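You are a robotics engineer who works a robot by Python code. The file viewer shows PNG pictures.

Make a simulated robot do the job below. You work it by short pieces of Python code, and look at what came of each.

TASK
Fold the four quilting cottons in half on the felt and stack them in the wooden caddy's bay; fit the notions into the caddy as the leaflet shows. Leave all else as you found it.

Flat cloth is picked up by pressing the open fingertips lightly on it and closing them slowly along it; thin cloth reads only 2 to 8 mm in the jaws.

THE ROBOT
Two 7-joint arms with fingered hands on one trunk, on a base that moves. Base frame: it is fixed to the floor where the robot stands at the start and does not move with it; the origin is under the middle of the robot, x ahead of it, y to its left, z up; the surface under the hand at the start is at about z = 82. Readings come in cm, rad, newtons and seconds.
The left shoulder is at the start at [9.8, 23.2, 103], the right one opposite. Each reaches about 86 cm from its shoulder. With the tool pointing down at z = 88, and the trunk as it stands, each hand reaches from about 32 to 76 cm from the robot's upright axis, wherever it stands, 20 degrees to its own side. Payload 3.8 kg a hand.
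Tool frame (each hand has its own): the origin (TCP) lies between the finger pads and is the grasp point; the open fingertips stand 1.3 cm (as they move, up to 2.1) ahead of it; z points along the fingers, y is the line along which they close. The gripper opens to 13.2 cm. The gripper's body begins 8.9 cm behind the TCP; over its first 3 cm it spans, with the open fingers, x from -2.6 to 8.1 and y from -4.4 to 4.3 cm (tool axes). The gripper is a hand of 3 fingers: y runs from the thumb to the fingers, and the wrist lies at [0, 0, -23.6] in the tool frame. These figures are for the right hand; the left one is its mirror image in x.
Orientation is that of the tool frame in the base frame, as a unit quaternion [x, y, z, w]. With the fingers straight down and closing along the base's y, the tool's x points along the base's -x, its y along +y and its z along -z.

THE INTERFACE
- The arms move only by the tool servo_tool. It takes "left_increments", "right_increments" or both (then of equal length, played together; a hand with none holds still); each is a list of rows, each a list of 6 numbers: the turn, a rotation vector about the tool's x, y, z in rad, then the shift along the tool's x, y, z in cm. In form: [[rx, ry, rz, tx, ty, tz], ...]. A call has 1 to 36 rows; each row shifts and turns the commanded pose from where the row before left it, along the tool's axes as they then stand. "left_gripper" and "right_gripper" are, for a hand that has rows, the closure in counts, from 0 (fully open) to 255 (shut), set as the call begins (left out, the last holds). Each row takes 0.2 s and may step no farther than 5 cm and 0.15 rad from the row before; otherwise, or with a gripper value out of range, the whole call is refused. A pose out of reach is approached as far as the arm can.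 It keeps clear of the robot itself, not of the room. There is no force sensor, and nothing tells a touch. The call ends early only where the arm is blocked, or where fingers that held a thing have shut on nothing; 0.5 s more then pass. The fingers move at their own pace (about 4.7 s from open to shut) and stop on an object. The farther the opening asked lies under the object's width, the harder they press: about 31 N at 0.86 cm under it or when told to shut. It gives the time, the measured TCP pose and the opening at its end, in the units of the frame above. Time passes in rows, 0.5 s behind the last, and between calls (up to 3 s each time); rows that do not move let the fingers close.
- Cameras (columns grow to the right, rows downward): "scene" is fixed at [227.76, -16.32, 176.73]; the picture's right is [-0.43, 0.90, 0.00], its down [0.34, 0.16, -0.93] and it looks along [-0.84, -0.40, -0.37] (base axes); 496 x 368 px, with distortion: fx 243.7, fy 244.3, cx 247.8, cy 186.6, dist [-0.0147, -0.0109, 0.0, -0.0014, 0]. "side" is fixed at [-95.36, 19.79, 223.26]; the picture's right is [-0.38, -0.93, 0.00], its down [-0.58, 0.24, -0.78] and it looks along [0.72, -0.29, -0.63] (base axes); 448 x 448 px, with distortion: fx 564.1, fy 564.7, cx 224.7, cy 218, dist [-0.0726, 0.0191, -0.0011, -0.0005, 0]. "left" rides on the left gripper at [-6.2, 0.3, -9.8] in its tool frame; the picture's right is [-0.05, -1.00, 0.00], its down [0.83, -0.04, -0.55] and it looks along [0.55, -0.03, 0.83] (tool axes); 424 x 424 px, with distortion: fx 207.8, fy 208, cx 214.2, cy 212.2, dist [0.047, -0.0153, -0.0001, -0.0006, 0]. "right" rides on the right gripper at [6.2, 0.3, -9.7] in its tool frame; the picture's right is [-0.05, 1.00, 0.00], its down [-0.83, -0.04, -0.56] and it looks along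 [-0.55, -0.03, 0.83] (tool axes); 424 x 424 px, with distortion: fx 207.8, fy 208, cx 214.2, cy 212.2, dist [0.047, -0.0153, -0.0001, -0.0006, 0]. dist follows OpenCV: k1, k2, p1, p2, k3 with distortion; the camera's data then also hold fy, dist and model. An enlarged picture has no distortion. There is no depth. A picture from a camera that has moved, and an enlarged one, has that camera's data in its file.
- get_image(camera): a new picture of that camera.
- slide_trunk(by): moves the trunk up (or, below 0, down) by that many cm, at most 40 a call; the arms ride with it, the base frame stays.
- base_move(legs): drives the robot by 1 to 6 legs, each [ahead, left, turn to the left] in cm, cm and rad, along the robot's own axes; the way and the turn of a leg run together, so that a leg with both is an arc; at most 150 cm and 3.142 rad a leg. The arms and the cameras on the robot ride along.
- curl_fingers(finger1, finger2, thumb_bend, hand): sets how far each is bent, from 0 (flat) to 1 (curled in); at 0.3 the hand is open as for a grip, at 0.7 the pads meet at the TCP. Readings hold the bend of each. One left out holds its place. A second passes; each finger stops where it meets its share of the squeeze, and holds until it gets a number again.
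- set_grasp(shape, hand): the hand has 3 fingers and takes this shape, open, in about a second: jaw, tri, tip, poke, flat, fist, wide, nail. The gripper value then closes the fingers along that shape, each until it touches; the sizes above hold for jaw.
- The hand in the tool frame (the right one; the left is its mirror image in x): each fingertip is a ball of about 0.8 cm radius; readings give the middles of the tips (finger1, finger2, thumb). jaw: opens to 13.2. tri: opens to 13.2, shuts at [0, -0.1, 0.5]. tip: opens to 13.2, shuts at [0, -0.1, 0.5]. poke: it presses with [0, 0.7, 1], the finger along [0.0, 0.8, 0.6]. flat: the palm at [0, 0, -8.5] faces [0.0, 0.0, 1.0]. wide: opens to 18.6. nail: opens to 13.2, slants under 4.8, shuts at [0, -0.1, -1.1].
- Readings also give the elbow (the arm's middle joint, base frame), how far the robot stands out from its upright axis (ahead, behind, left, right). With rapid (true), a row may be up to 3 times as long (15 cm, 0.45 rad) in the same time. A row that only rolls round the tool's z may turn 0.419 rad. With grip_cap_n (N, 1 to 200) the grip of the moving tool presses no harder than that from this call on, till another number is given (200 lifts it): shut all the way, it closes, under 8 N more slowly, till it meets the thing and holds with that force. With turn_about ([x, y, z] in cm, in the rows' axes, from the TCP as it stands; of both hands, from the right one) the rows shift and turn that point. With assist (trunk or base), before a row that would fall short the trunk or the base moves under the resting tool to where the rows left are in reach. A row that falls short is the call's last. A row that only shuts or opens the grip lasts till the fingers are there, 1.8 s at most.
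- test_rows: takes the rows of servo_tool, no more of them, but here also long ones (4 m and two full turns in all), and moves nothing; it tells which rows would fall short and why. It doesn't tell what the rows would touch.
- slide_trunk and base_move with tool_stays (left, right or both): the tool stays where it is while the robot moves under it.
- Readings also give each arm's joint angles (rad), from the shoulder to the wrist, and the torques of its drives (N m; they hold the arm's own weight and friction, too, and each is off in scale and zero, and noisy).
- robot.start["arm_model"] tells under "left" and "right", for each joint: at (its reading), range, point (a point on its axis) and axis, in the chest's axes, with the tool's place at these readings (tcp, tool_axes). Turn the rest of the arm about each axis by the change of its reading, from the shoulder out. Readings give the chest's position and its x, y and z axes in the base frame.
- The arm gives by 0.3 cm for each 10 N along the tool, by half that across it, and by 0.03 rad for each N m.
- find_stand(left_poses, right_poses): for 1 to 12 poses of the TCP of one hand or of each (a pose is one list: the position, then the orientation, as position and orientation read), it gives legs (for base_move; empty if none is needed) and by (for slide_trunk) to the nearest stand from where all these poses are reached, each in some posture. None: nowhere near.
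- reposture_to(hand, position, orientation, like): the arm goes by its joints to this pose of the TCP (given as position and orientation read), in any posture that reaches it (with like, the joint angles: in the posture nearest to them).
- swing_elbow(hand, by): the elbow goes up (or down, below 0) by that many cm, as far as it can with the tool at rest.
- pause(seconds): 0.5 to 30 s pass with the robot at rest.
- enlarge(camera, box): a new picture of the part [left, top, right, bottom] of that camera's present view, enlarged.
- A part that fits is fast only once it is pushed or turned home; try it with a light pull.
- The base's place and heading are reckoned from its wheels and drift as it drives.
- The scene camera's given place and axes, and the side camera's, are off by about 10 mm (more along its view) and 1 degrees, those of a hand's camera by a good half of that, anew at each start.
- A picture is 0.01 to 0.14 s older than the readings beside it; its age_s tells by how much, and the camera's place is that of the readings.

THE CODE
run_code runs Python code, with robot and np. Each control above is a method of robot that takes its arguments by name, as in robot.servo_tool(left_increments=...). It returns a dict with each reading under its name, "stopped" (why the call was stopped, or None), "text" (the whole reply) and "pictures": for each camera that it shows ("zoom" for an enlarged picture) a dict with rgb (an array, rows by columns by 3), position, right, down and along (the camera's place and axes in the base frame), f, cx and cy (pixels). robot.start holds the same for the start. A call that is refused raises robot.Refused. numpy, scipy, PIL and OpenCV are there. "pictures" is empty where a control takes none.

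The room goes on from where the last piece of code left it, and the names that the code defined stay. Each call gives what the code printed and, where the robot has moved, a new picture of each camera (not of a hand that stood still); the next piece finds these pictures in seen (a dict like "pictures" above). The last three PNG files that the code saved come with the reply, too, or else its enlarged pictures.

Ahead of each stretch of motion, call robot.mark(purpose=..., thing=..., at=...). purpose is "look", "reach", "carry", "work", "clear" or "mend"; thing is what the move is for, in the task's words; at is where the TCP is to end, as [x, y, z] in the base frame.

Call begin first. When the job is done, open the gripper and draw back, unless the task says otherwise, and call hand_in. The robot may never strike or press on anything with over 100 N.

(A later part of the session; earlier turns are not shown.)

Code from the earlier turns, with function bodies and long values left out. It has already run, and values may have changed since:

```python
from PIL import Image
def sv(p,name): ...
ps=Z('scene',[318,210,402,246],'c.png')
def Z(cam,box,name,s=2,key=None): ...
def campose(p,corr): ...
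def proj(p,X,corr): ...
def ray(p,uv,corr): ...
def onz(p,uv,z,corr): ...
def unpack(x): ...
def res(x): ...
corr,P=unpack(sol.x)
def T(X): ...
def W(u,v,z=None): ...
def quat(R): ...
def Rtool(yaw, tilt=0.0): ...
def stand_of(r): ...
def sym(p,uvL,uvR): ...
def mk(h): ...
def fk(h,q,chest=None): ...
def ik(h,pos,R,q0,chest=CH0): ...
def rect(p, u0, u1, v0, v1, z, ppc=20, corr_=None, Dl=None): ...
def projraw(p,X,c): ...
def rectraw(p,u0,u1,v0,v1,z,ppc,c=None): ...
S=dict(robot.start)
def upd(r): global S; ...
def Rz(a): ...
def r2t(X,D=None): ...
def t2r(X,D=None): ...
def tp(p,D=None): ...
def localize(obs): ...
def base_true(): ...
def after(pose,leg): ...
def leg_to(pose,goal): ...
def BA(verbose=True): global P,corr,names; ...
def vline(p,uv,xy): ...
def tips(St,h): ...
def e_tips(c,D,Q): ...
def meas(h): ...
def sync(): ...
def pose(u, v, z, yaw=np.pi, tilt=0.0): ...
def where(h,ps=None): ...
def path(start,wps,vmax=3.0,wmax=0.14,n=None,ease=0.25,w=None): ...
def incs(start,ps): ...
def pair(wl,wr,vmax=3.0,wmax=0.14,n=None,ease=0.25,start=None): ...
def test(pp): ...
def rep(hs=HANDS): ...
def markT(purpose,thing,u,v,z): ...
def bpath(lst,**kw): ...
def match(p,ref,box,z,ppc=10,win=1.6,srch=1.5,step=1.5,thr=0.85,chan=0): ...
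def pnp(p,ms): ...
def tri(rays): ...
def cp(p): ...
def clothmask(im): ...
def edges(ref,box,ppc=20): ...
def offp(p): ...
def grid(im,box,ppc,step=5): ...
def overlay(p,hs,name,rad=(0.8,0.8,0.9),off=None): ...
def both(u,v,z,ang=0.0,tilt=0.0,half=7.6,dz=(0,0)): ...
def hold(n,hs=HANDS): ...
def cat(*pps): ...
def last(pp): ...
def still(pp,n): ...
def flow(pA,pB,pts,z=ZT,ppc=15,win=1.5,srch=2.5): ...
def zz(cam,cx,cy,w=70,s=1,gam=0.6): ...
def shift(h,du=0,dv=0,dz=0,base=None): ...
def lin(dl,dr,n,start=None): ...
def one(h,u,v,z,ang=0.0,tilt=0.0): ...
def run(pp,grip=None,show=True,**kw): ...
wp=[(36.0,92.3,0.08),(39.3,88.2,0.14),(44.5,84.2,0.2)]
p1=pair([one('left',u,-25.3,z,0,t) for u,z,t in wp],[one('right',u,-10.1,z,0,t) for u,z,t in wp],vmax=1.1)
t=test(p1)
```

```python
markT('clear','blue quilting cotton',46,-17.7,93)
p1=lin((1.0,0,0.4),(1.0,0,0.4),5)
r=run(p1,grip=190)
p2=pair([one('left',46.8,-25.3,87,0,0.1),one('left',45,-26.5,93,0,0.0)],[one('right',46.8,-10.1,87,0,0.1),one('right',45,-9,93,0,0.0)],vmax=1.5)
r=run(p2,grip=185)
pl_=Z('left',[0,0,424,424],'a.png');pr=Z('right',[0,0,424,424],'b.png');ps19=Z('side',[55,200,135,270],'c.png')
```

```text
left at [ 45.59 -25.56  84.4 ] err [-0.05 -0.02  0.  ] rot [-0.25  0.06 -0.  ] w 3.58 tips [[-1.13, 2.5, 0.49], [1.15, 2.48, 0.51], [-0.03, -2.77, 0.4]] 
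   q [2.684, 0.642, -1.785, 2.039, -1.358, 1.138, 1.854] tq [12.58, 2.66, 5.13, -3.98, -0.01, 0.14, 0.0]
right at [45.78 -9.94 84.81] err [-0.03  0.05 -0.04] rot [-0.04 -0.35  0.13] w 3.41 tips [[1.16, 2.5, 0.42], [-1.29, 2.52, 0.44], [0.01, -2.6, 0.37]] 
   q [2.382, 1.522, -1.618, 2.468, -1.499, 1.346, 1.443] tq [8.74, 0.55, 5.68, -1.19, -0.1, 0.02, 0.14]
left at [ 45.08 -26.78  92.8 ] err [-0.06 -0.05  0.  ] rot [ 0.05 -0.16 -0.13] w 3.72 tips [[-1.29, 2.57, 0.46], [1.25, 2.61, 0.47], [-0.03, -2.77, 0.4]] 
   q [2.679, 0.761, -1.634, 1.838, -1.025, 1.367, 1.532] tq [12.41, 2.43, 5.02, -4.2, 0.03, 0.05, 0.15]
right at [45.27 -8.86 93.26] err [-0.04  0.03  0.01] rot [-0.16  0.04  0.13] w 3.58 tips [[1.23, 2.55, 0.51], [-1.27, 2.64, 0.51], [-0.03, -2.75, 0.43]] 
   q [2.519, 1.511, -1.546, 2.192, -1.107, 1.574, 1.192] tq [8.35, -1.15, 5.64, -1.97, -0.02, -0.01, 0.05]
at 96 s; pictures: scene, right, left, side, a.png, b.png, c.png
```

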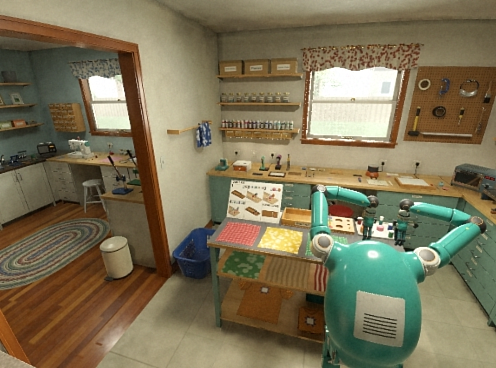

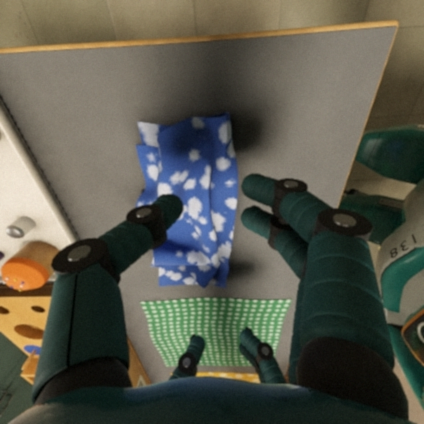

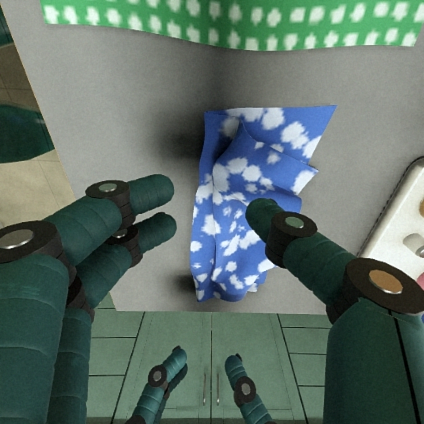

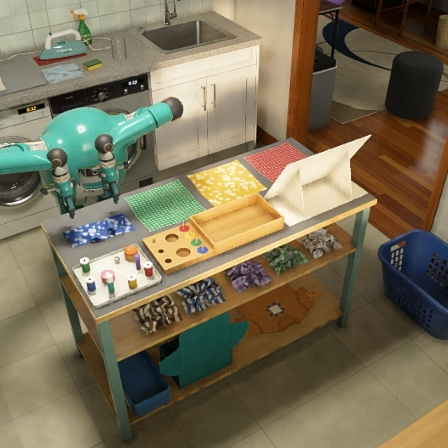

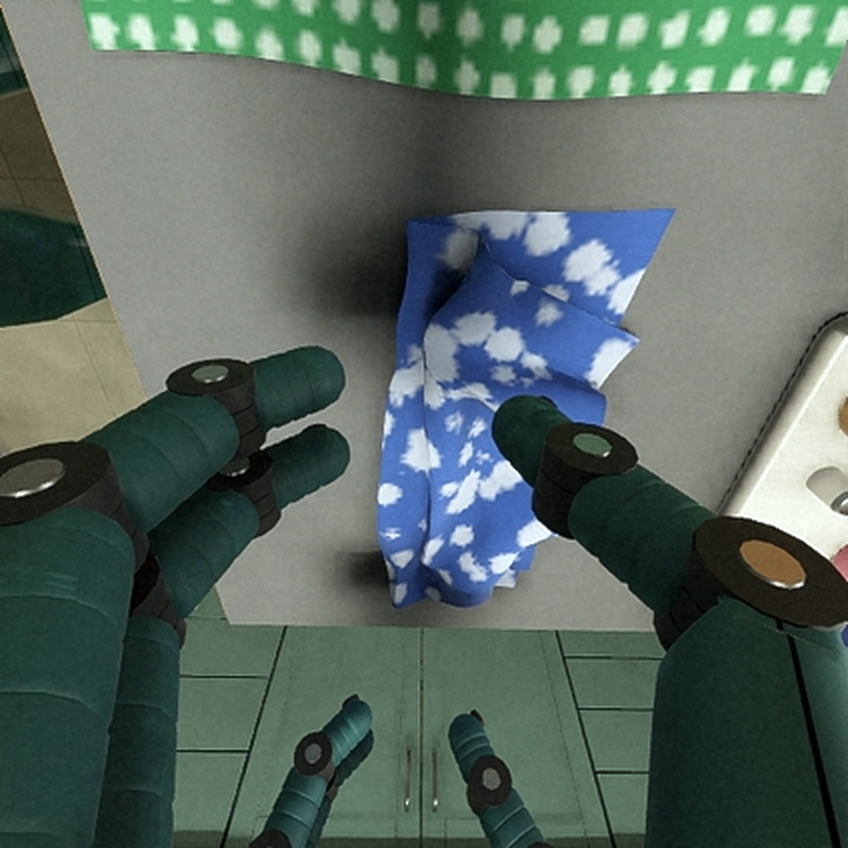

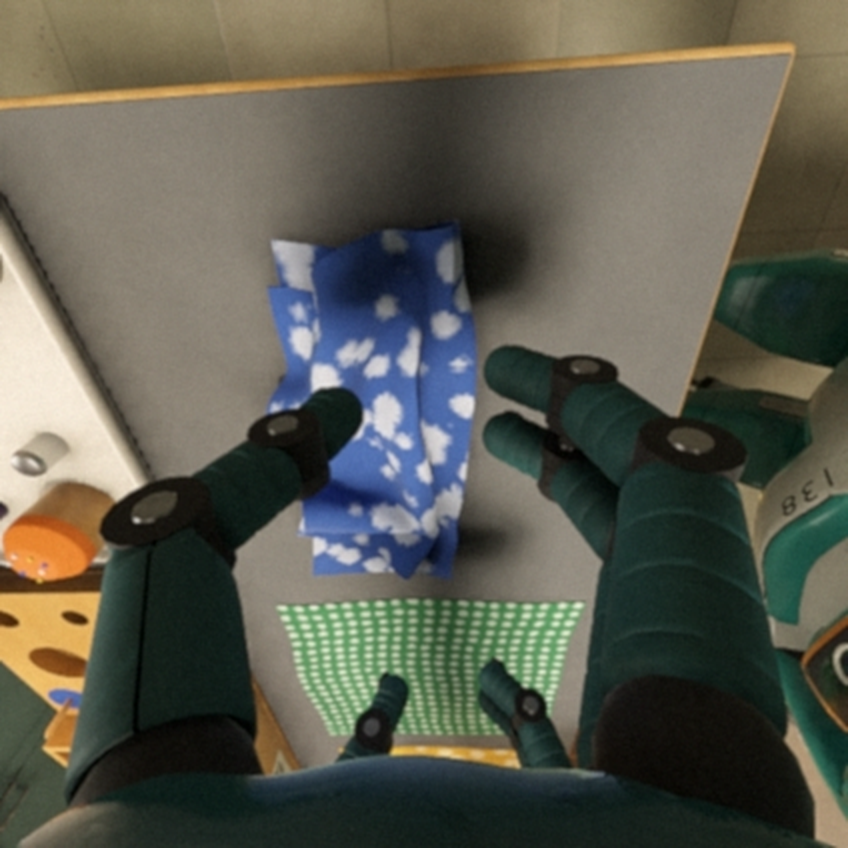

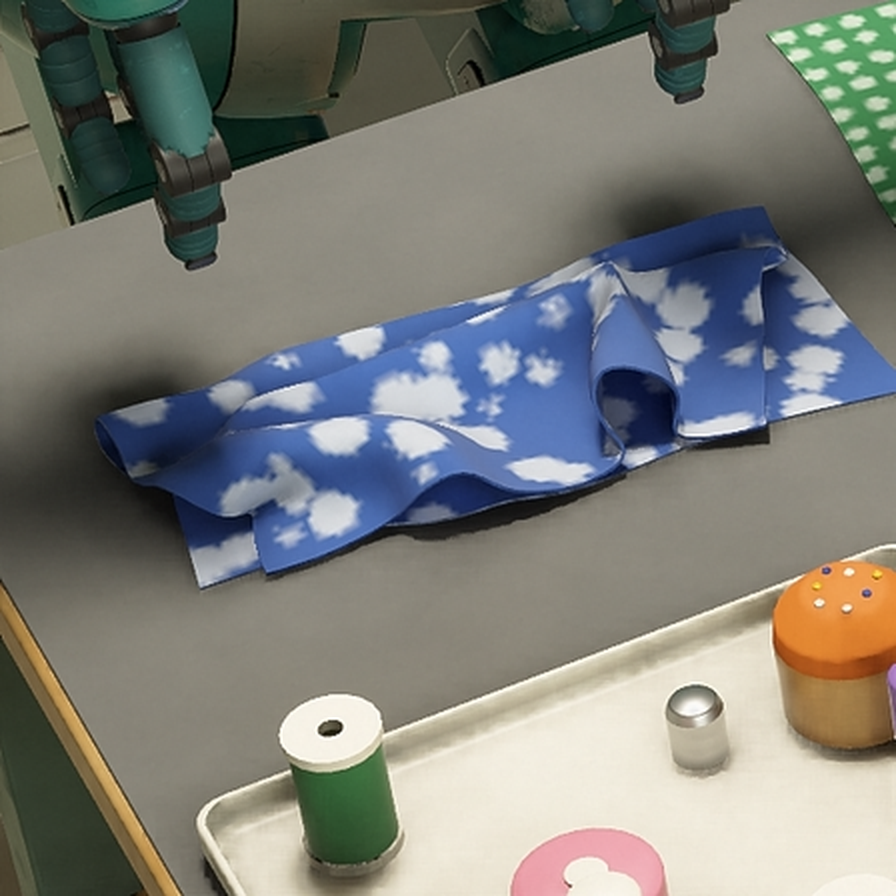

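```python
zl=Z('left',[175,85,345,315],'a.png');zr=Z('right',[110,95,270,305],'b.png');zs=Z('side',[60,205,140,262],'c.png')
L,Rr=offp(pl_),offp(pr)
for n,obs in dict(botL=[(L,(676,209)),(Rr,(314,574))],topL=[(L,(639,340)),(ps19,(768,425)),(Rr,(299,533))],botR=[(Rr,(272,239)),(ps19,(202,586)),(L,(515,587))],topR=[(Rr,(270,287)),(ps19,(268,573)),(L,(530,571))],
   creaseL=[(L,(408,221)),(ps19,(765,206))],creaseR=[(Rr,(457,222)),(ps19,(98,420)),(L,(395,607))]).items():
    X,e=tri([ray(p,uv,corr) for p,uv in obs]); print(n,T(X),e)
```

```text
botL [ 34.6  -30.64  82.09] [0.14, 0.14]
topL [ 34.7  -25.23  82.71] [0.18, 0.11, 0.18]
botR [37.57 -5.69 82.16] [0.2, 0.03, 0.19]
topR [36.9  -7.83 82.33] [0.25, 0.06, 0.24]
creaseL [ 45.53 -29.96  83.3 ] [0.07, 0.07]
creaseR [46.23 -5.2  83.63] [0.23, 0.13, 0.17]
at 96 s; pictures: a.png, b.png, c.png
```

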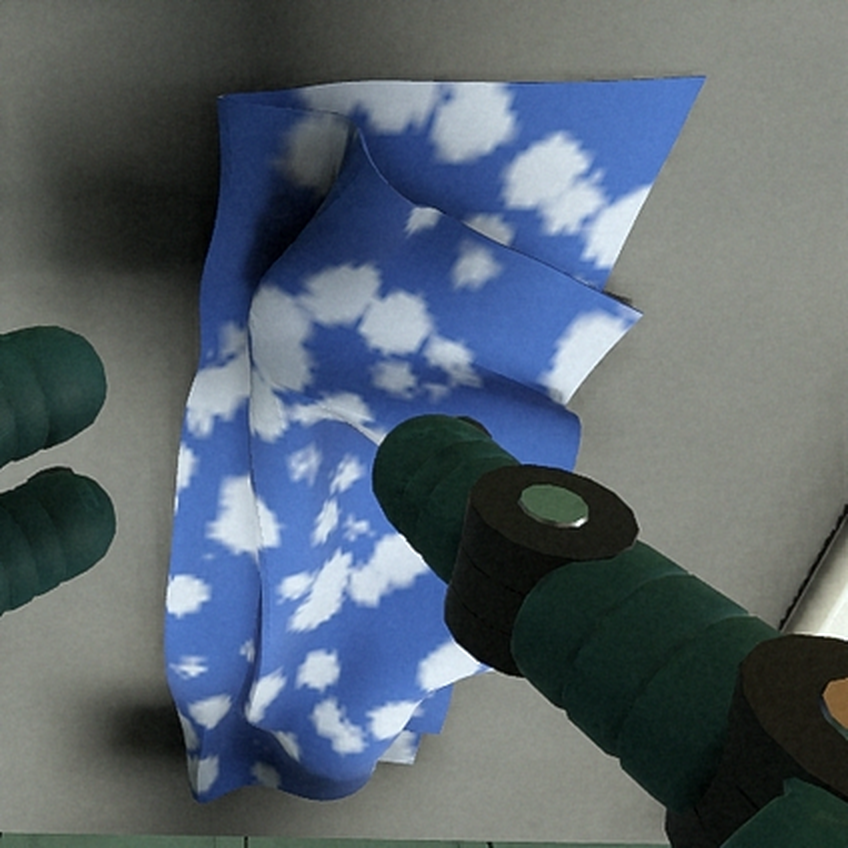

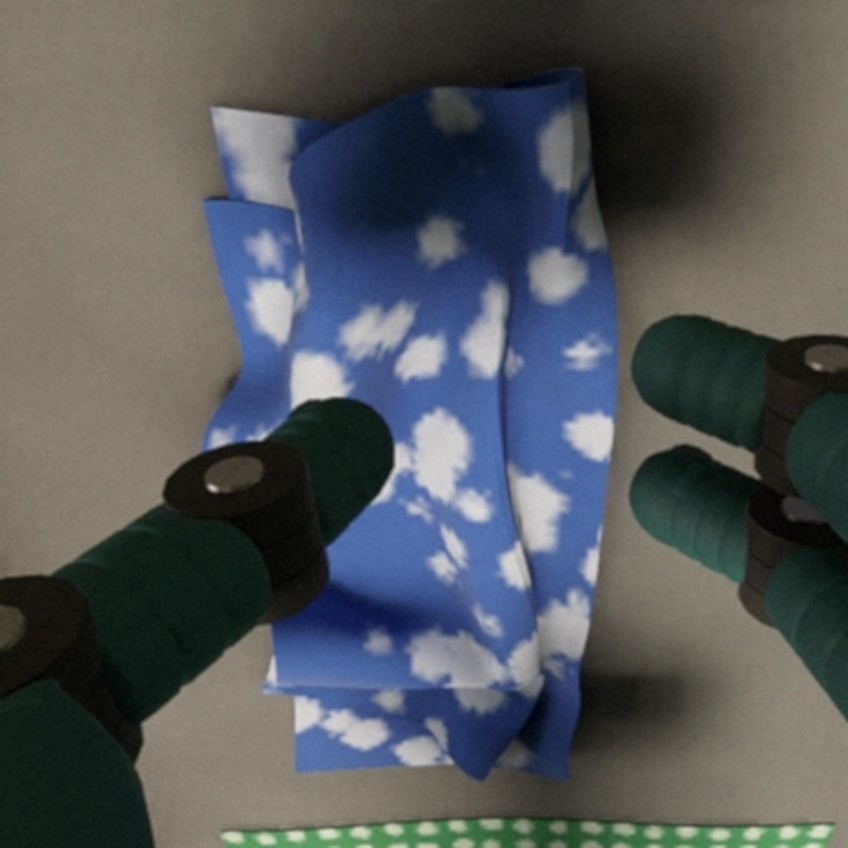

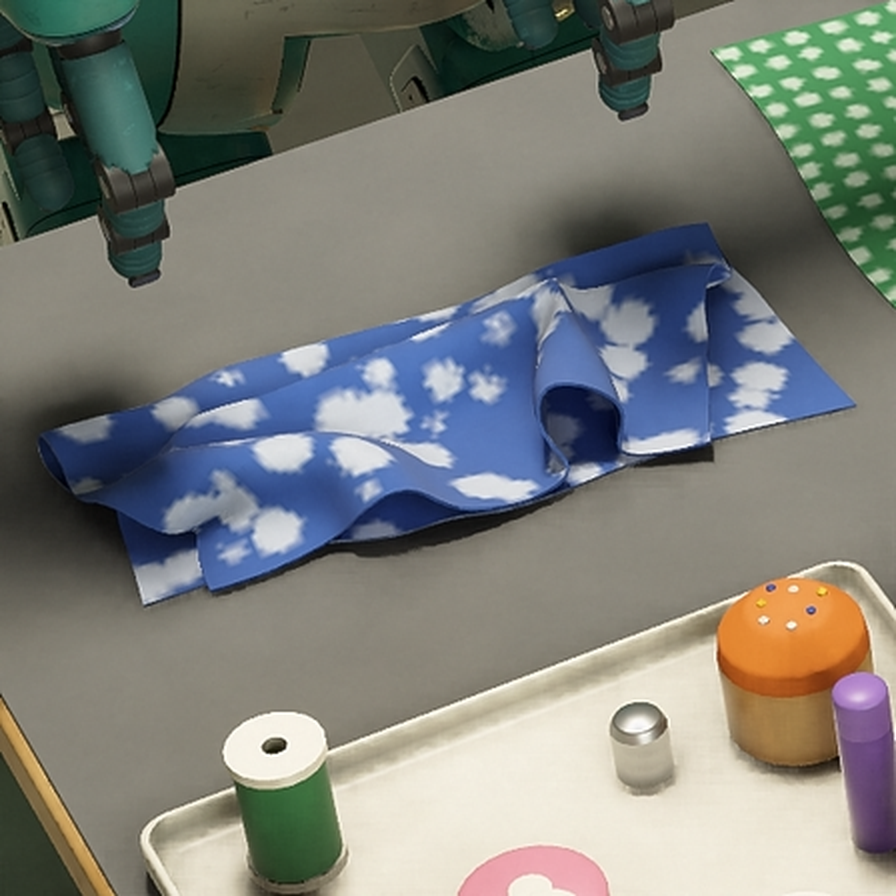

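```python
zl=Z('left',[190,90,290,190],'a.png');zr=Z('right',[130,100,250,220],'b.png');zs=Z('side',[60,230,90,260],'c.png')
ims=[zz('right',195,275,80)[1],zz('left',230,290,80)[1],zz('side',124,228,26,gam=0.8)[1][:424,:424],zz('side',72,245,26,gam=0.8)[1][:424,:424]]
Image.fromarray(np.vstack([np.hstack(ims[:2]),np.hstack(ims[2:])])).resize((1100,1100),Image.LANCZOS).save('c.png')
L,Rr=offp(pl_),offp(pr)
for n,obs in dict(flapL=[(L,(480,232)),(ps19,(786,250)),(Rr,(409,579))],pleatR=[(Rr,(314,262)),(ps19,(250,515))],apex=[(ps19,(608,265)),(L,(424,345)),(Rr,(436,540))]).items():
    X,e=tri([ray(p,uv,corr) for p,uv in obs]); print(n,T(X),e)
```

```text
flapL [ 42.59 -29.62  83.43] [0.1, 0.05, 0.1]
pleatR [39.59 -7.5  82.55] [0.77, 0.77]
apex [ 44.78 -24.41  83.77] [0.73, 0.46, 0.44]
at 96 s; pictures: a.png, b.png, c.png
```

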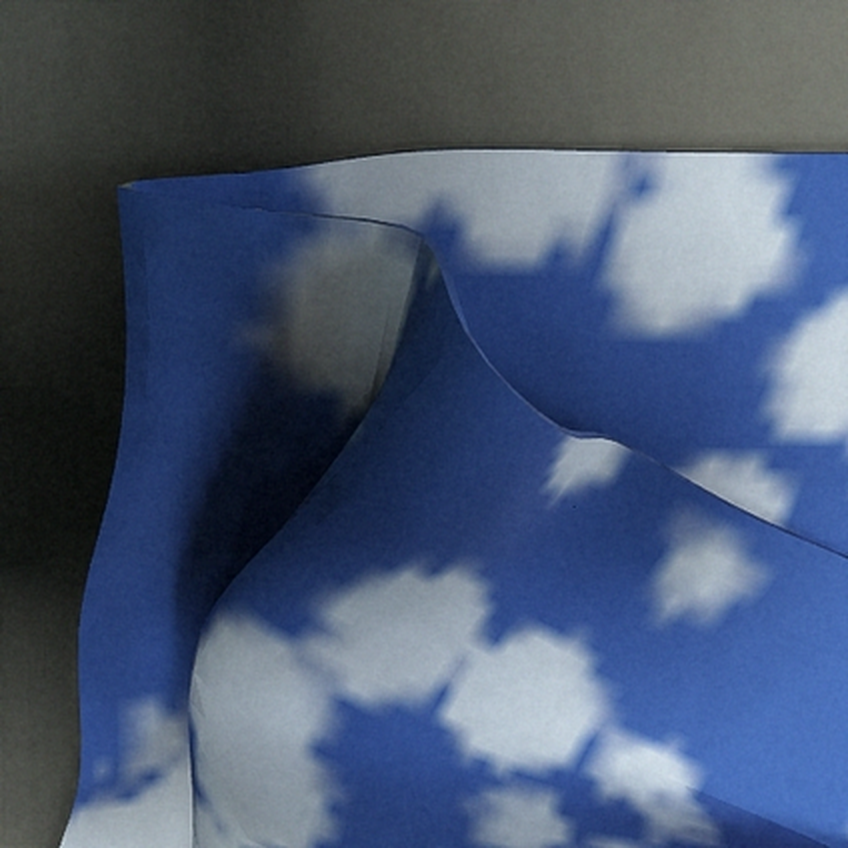

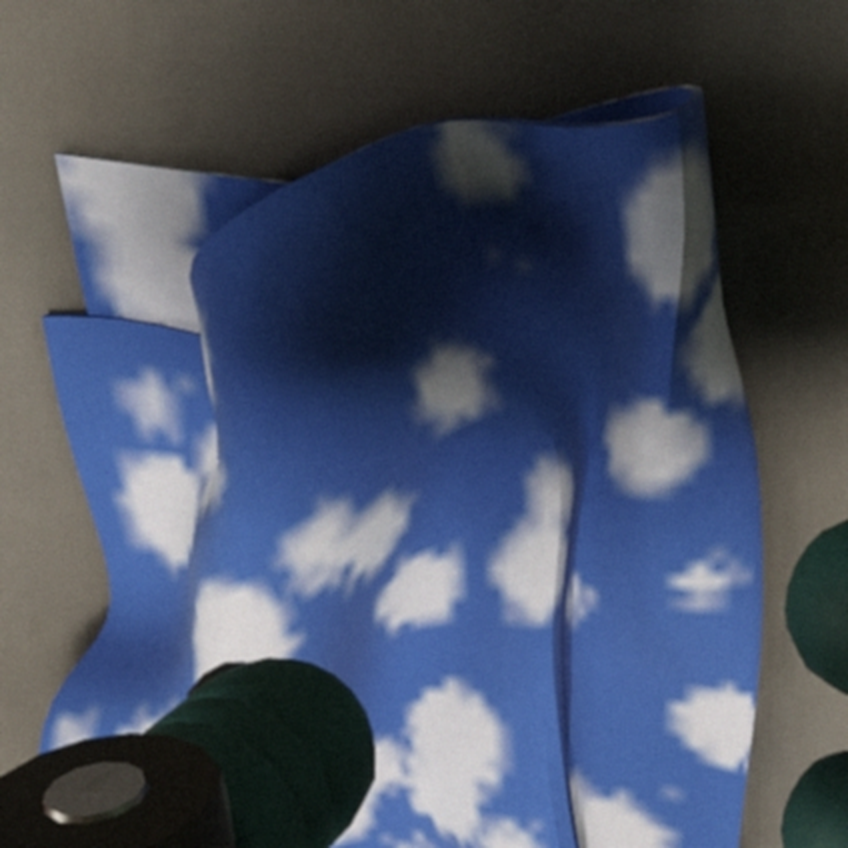

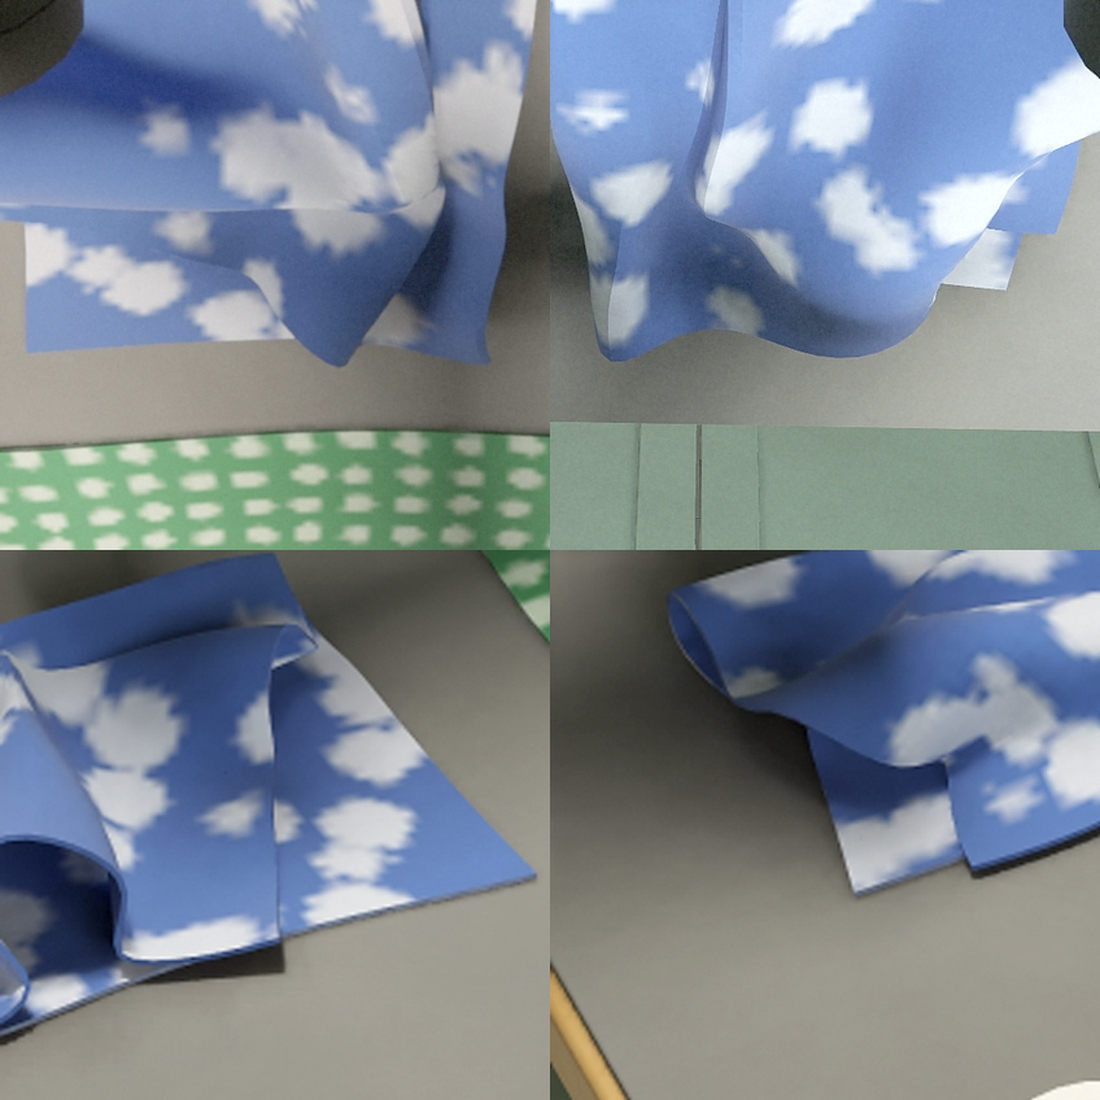

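```python
markT('mend','blue quilting cotton',44.7,-17.7,83.3)
tl=np.radians(3)
p1=pair([one('left',45.9,-28.3,86.5,0,tl),one('left',45.7,-28.3,84.3,0,tl),one('left',44.5,-28.3,83.9,0,tl),one('left',44.4,-28.3,83.28,0,tl)],
        [one('right',45.2,-7.0,86.5,0,tl),one('right',45.1,-7.0,84.7,0,tl),one('right',45.1,-7.0,84.0,0,tl),one('right',45.1,-7.0,83.28,0,tl)],vmax=1.0)
t=test(p1); print(t[:80])
r=run(p1,grip=196)
pl_=Z('left',[0,0,424,424],'a.png');pr=Z('right',[0,0,424,424],'b.png');ps20=Z('side',[55,200,135,270],'c.png')
```

```text
every row is in reach
left fingertips at the last pose, as now bent (base frame)
left at [ 44.49 -28.54  83.22] err [-0.07 -0.    0.14] rot [-0.    0.02 -0.11] w 2.99 tips [[-1.21, 2.24, 0.5], [1.26, 2.33, 0.51], [0.01, -2.38, 0.39]] 
   q [2.573, 0.75, -1.768, 1.993, -1.265, 1.168, 1.658] tq [11.62, 2.53, 4.91, -3.59, 0.09, 0.0, 0.08]
right at [45.45 -6.92 83.64] err [ 0.05 -0.    0.11] rot [-0.02  0.08  0.22] w 3.08 tips [[1.28, 2.32, 0.6], [-1.15, 2.29, 0.53], [0.0, -2.37, 0.44]] 
   q [2.337, 1.576, -1.655, 2.351, -1.389, 1.361, 1.232] tq [7.08, -0.1, 4.93, -0.71, 0.06, 0.04, 0.12]
at 99 s; pictures: scene, right, left, side, a.png, b.png, c.png
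```

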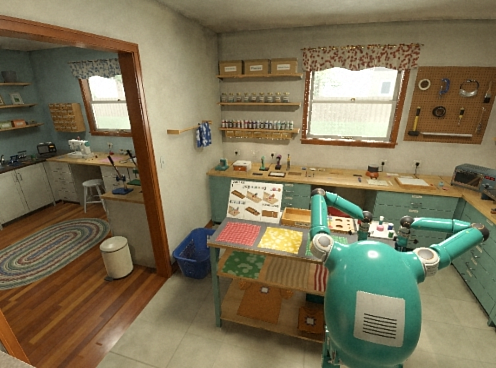

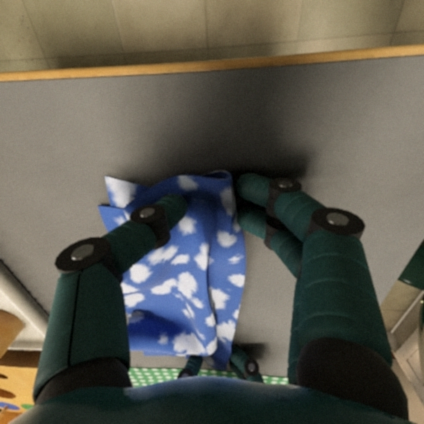

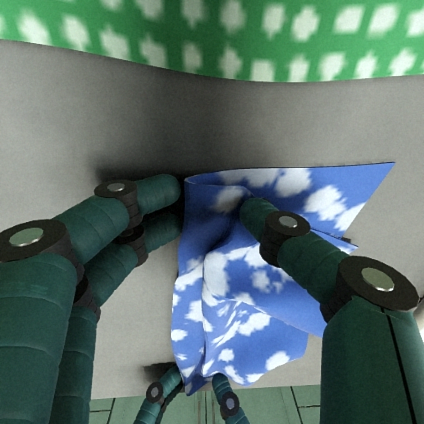

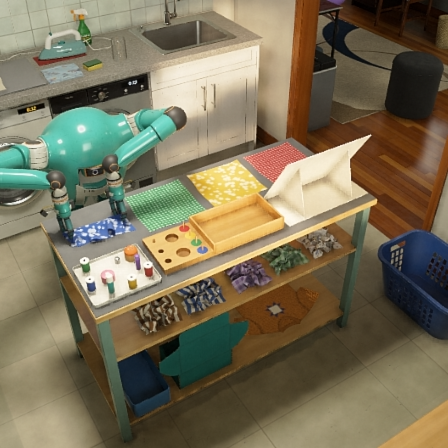

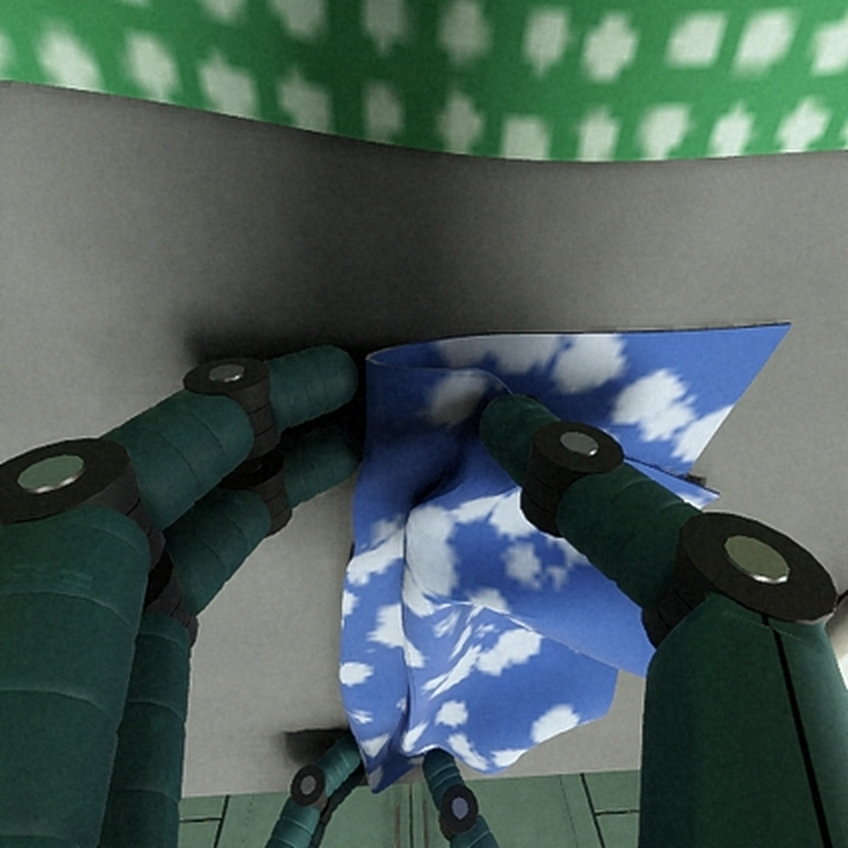

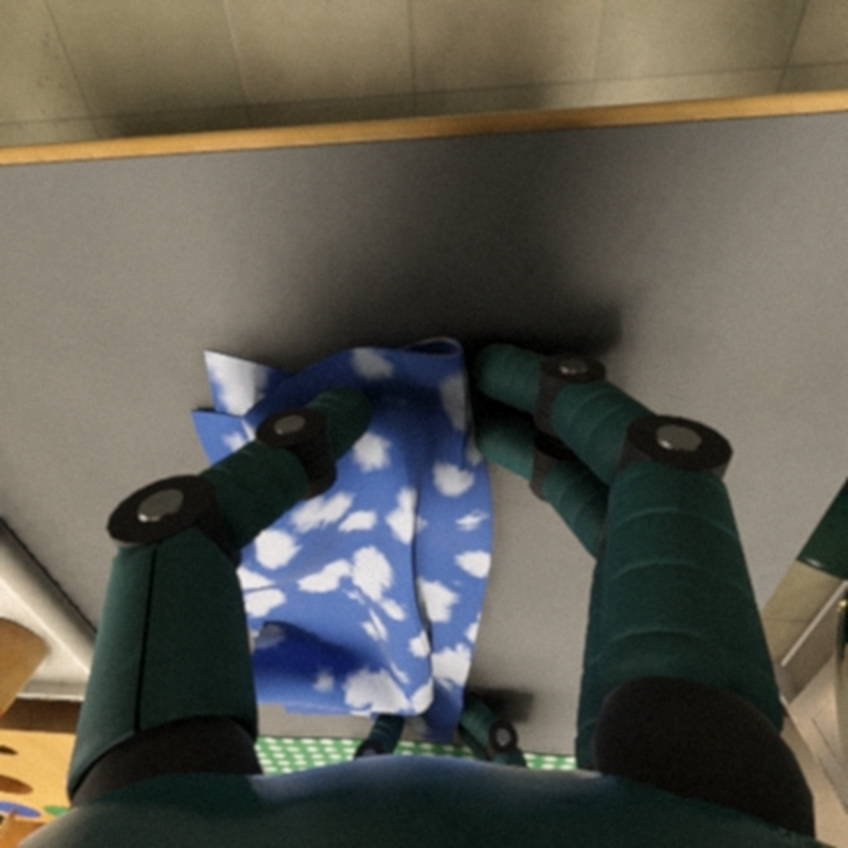

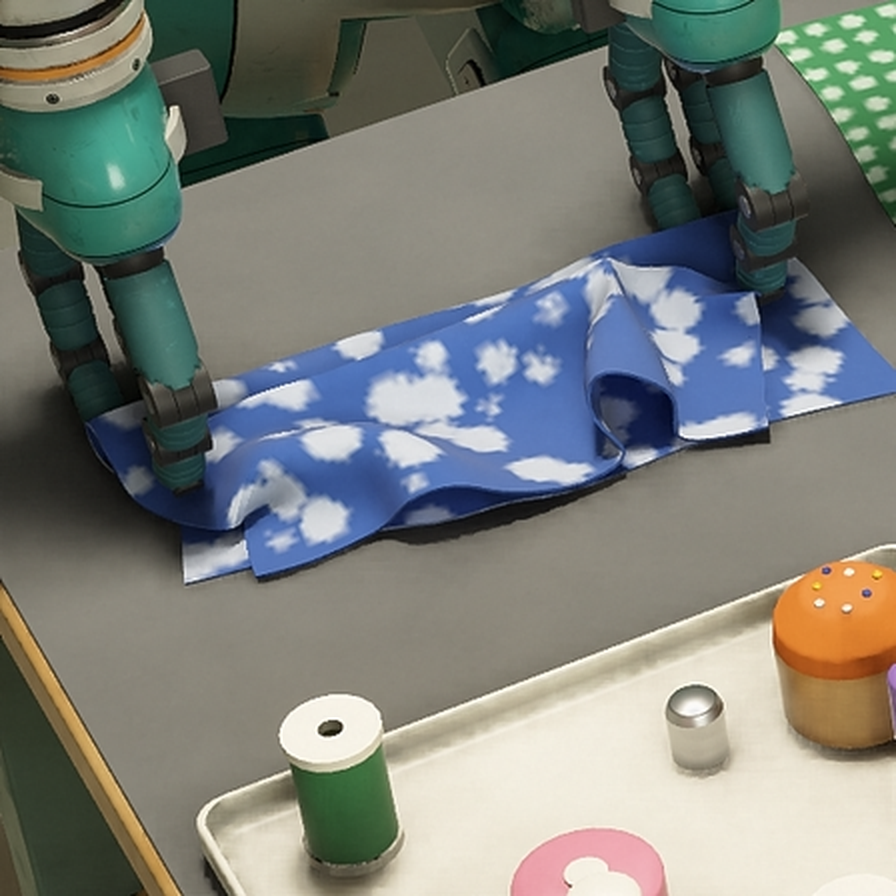

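```python
def look(box=[55,195,135,270]):
    global pl_,pr,ps
    pl_=Z('left',[0,0,424,424],'a.png');pr=Z('right',[0,0,424,424],'b.png');ps=Z('side',box,'c.png')
p1=lin((-1.0,0,0.03),(-1.0,0,0.03),4)
r=run(cat(p1,still(p1,3)),grip=255); print(S['time'])
look()
```

```text
left at [ 43.54 -28.52  83.23] err [-0.02  0.03  0.12] rot [ 0.15  0.04 -0.2 ] w 0.0 tips [[-1.18, 0.79, 0.72], [1.16, 0.82, 0.73], [0.02, -0.9, 0.49]] 
   q [2.562, 0.752, -1.768, 1.962, -1.264, 1.176, 1.625] tq [12.02, 2.48, 4.38, -3.47, -0.36, 0.11, 0.14]
right at [44.42 -6.88 83.64] err [0.01 0.03 0.08] rot [-0.04  0.24  0.22] w 0.0 tips [[1.22, 0.25, 0.54], [-1.22, 0.43, 0.47], [0.01, -1.0, 0.27]] 
   q [2.328, 1.56, -1.651, 2.314, -1.389, 1.363, 1.208] tq [6.52, -0.26, 4.43, -0.4, 0.2, -0.04, 0.04]
101.3
at 102 s; pictures: scene, right, left, side, a.png, b.png, c.png
```

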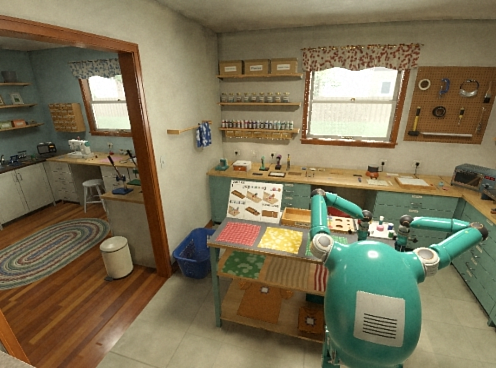

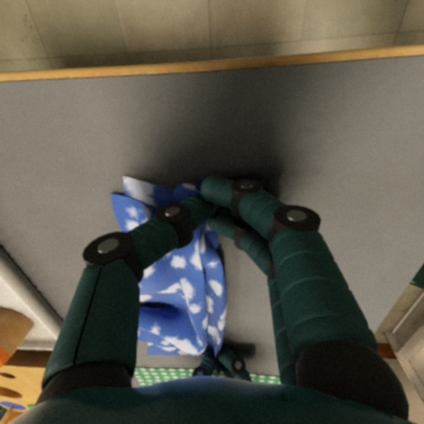

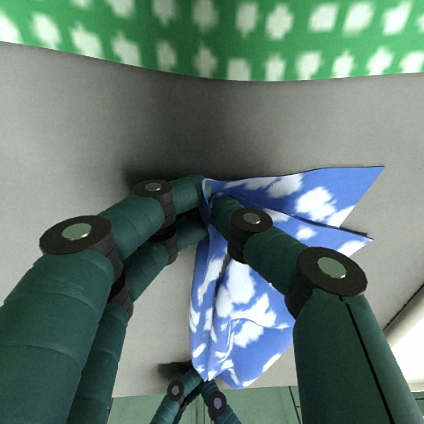

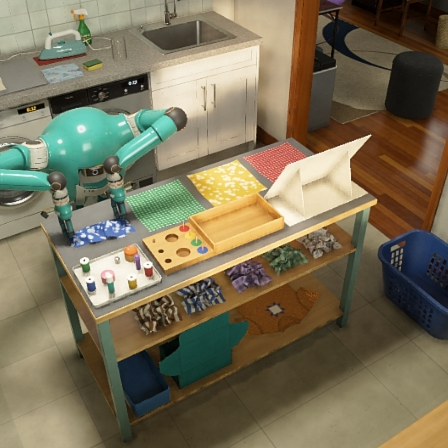

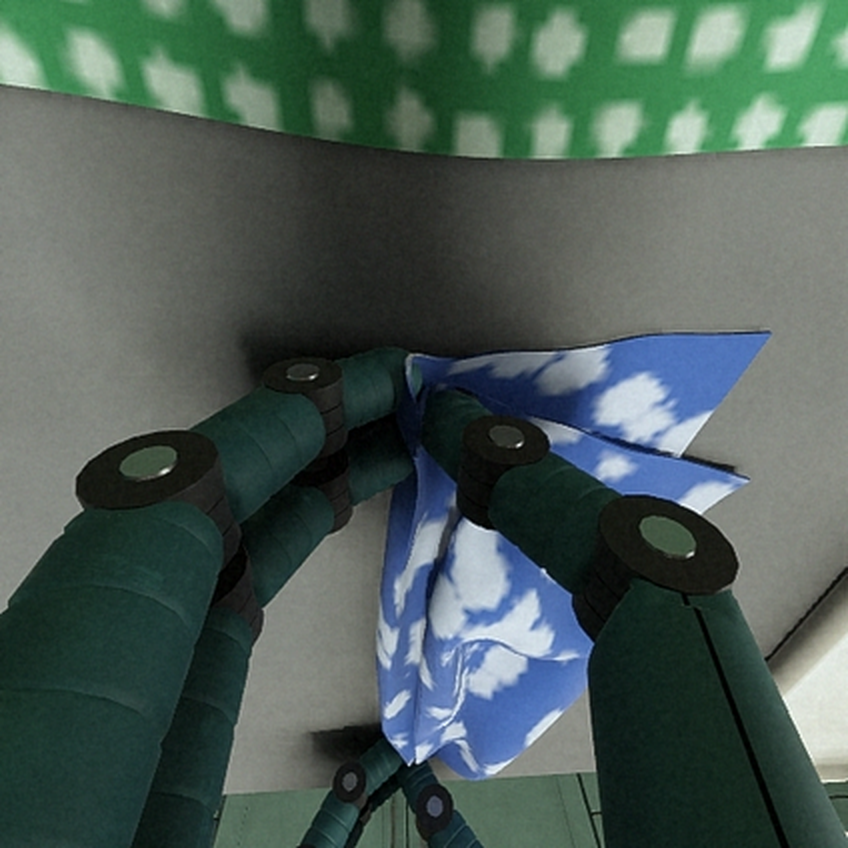

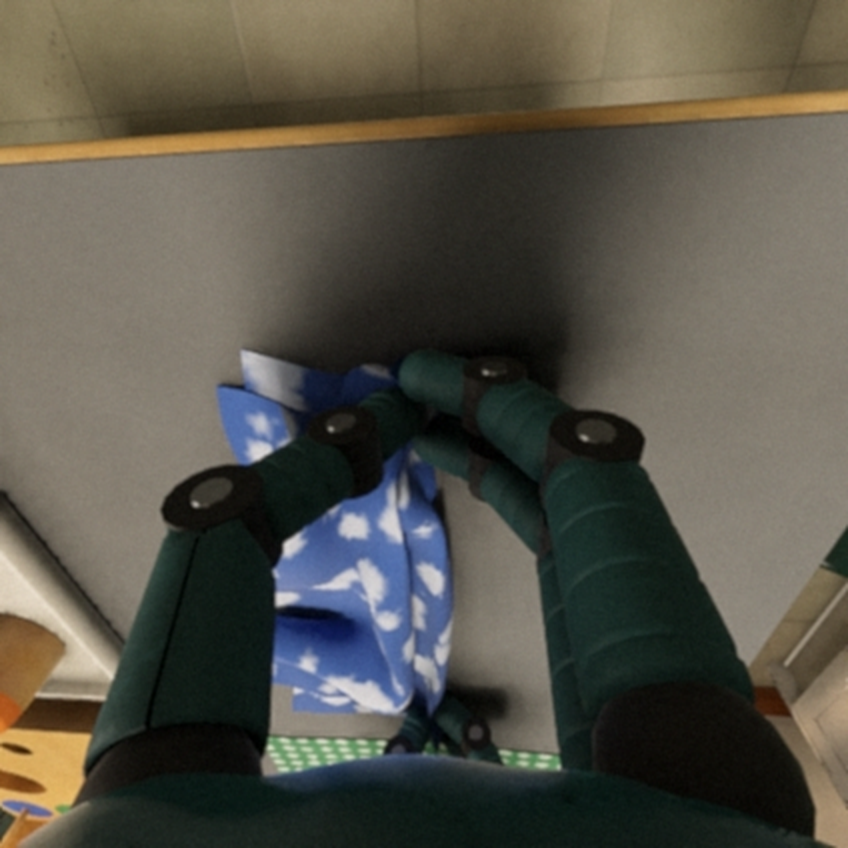

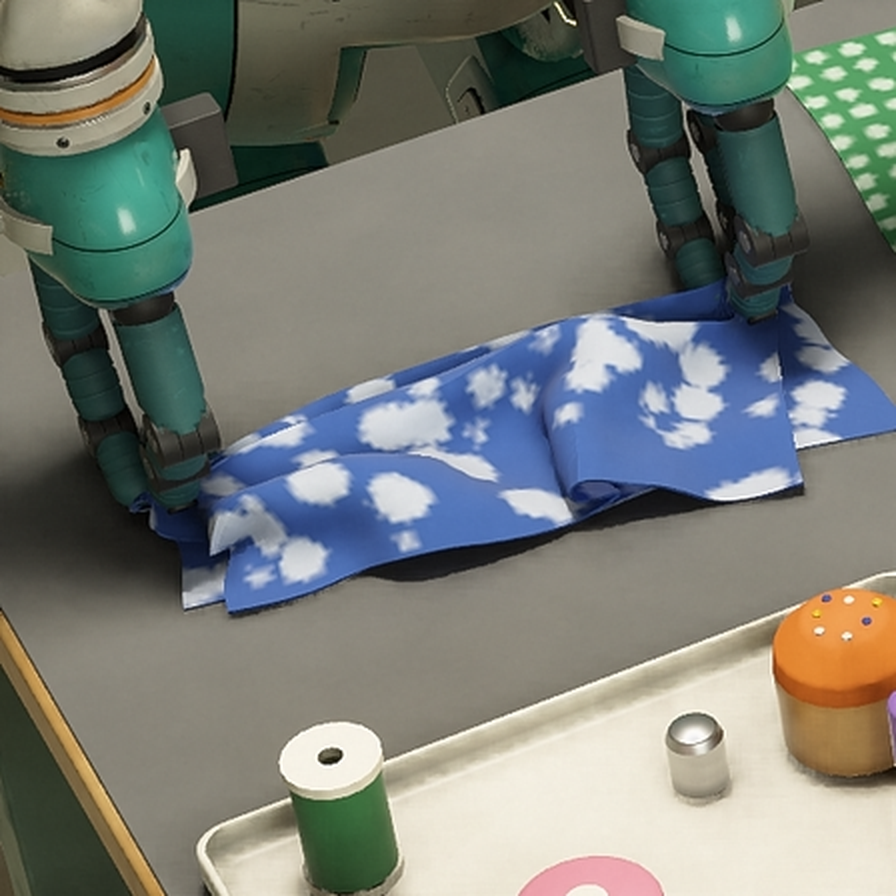

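```python
markT('mend','blue quilting cotton',42,-17.7,87.5)
p1=pair([shift('left',-0.2,0,1.5),shift('left',-1.5,0,4)],[shift('right',-0.2,0,1.5),shift('right',-2,0,4)],vmax=0.8)
r=run(p1); look()
```

```text
left at [ 41.97 -28.58  87.15] err [-0.06 -0.05  0.04] rot [-0.02  0.18 -0.11] w 0.0 tips [[-1.18, 0.67, 0.59], [1.16, 0.82, 0.73], [0.02, -0.68, 0.38]] 
   q [2.615, 0.78, -1.738, 1.888, -1.175, 1.248, 1.532] tq [13.16, 2.94, 5.32, -4.04, 0.01, 0.23, 0.12]
right at [42.36 -6.88 87.51] err [-0.04  0.01 -0.05] rot [0.07 0.01 0.21] w 0.0 tips [[1.14, 0.04, 0.39], [-1.19, 0.33, 0.49], [0.07, -0.7, 0.23]] 
   q [2.382, 1.543, -1.593, 2.206, -1.293, 1.454, 1.138] tq [8.83, -0.2, 6.01, -0.86, -0.11, 0.16, 0.07]
at 104 s; pictures: scene, right, left, side, a.png, b.png, c.png
```

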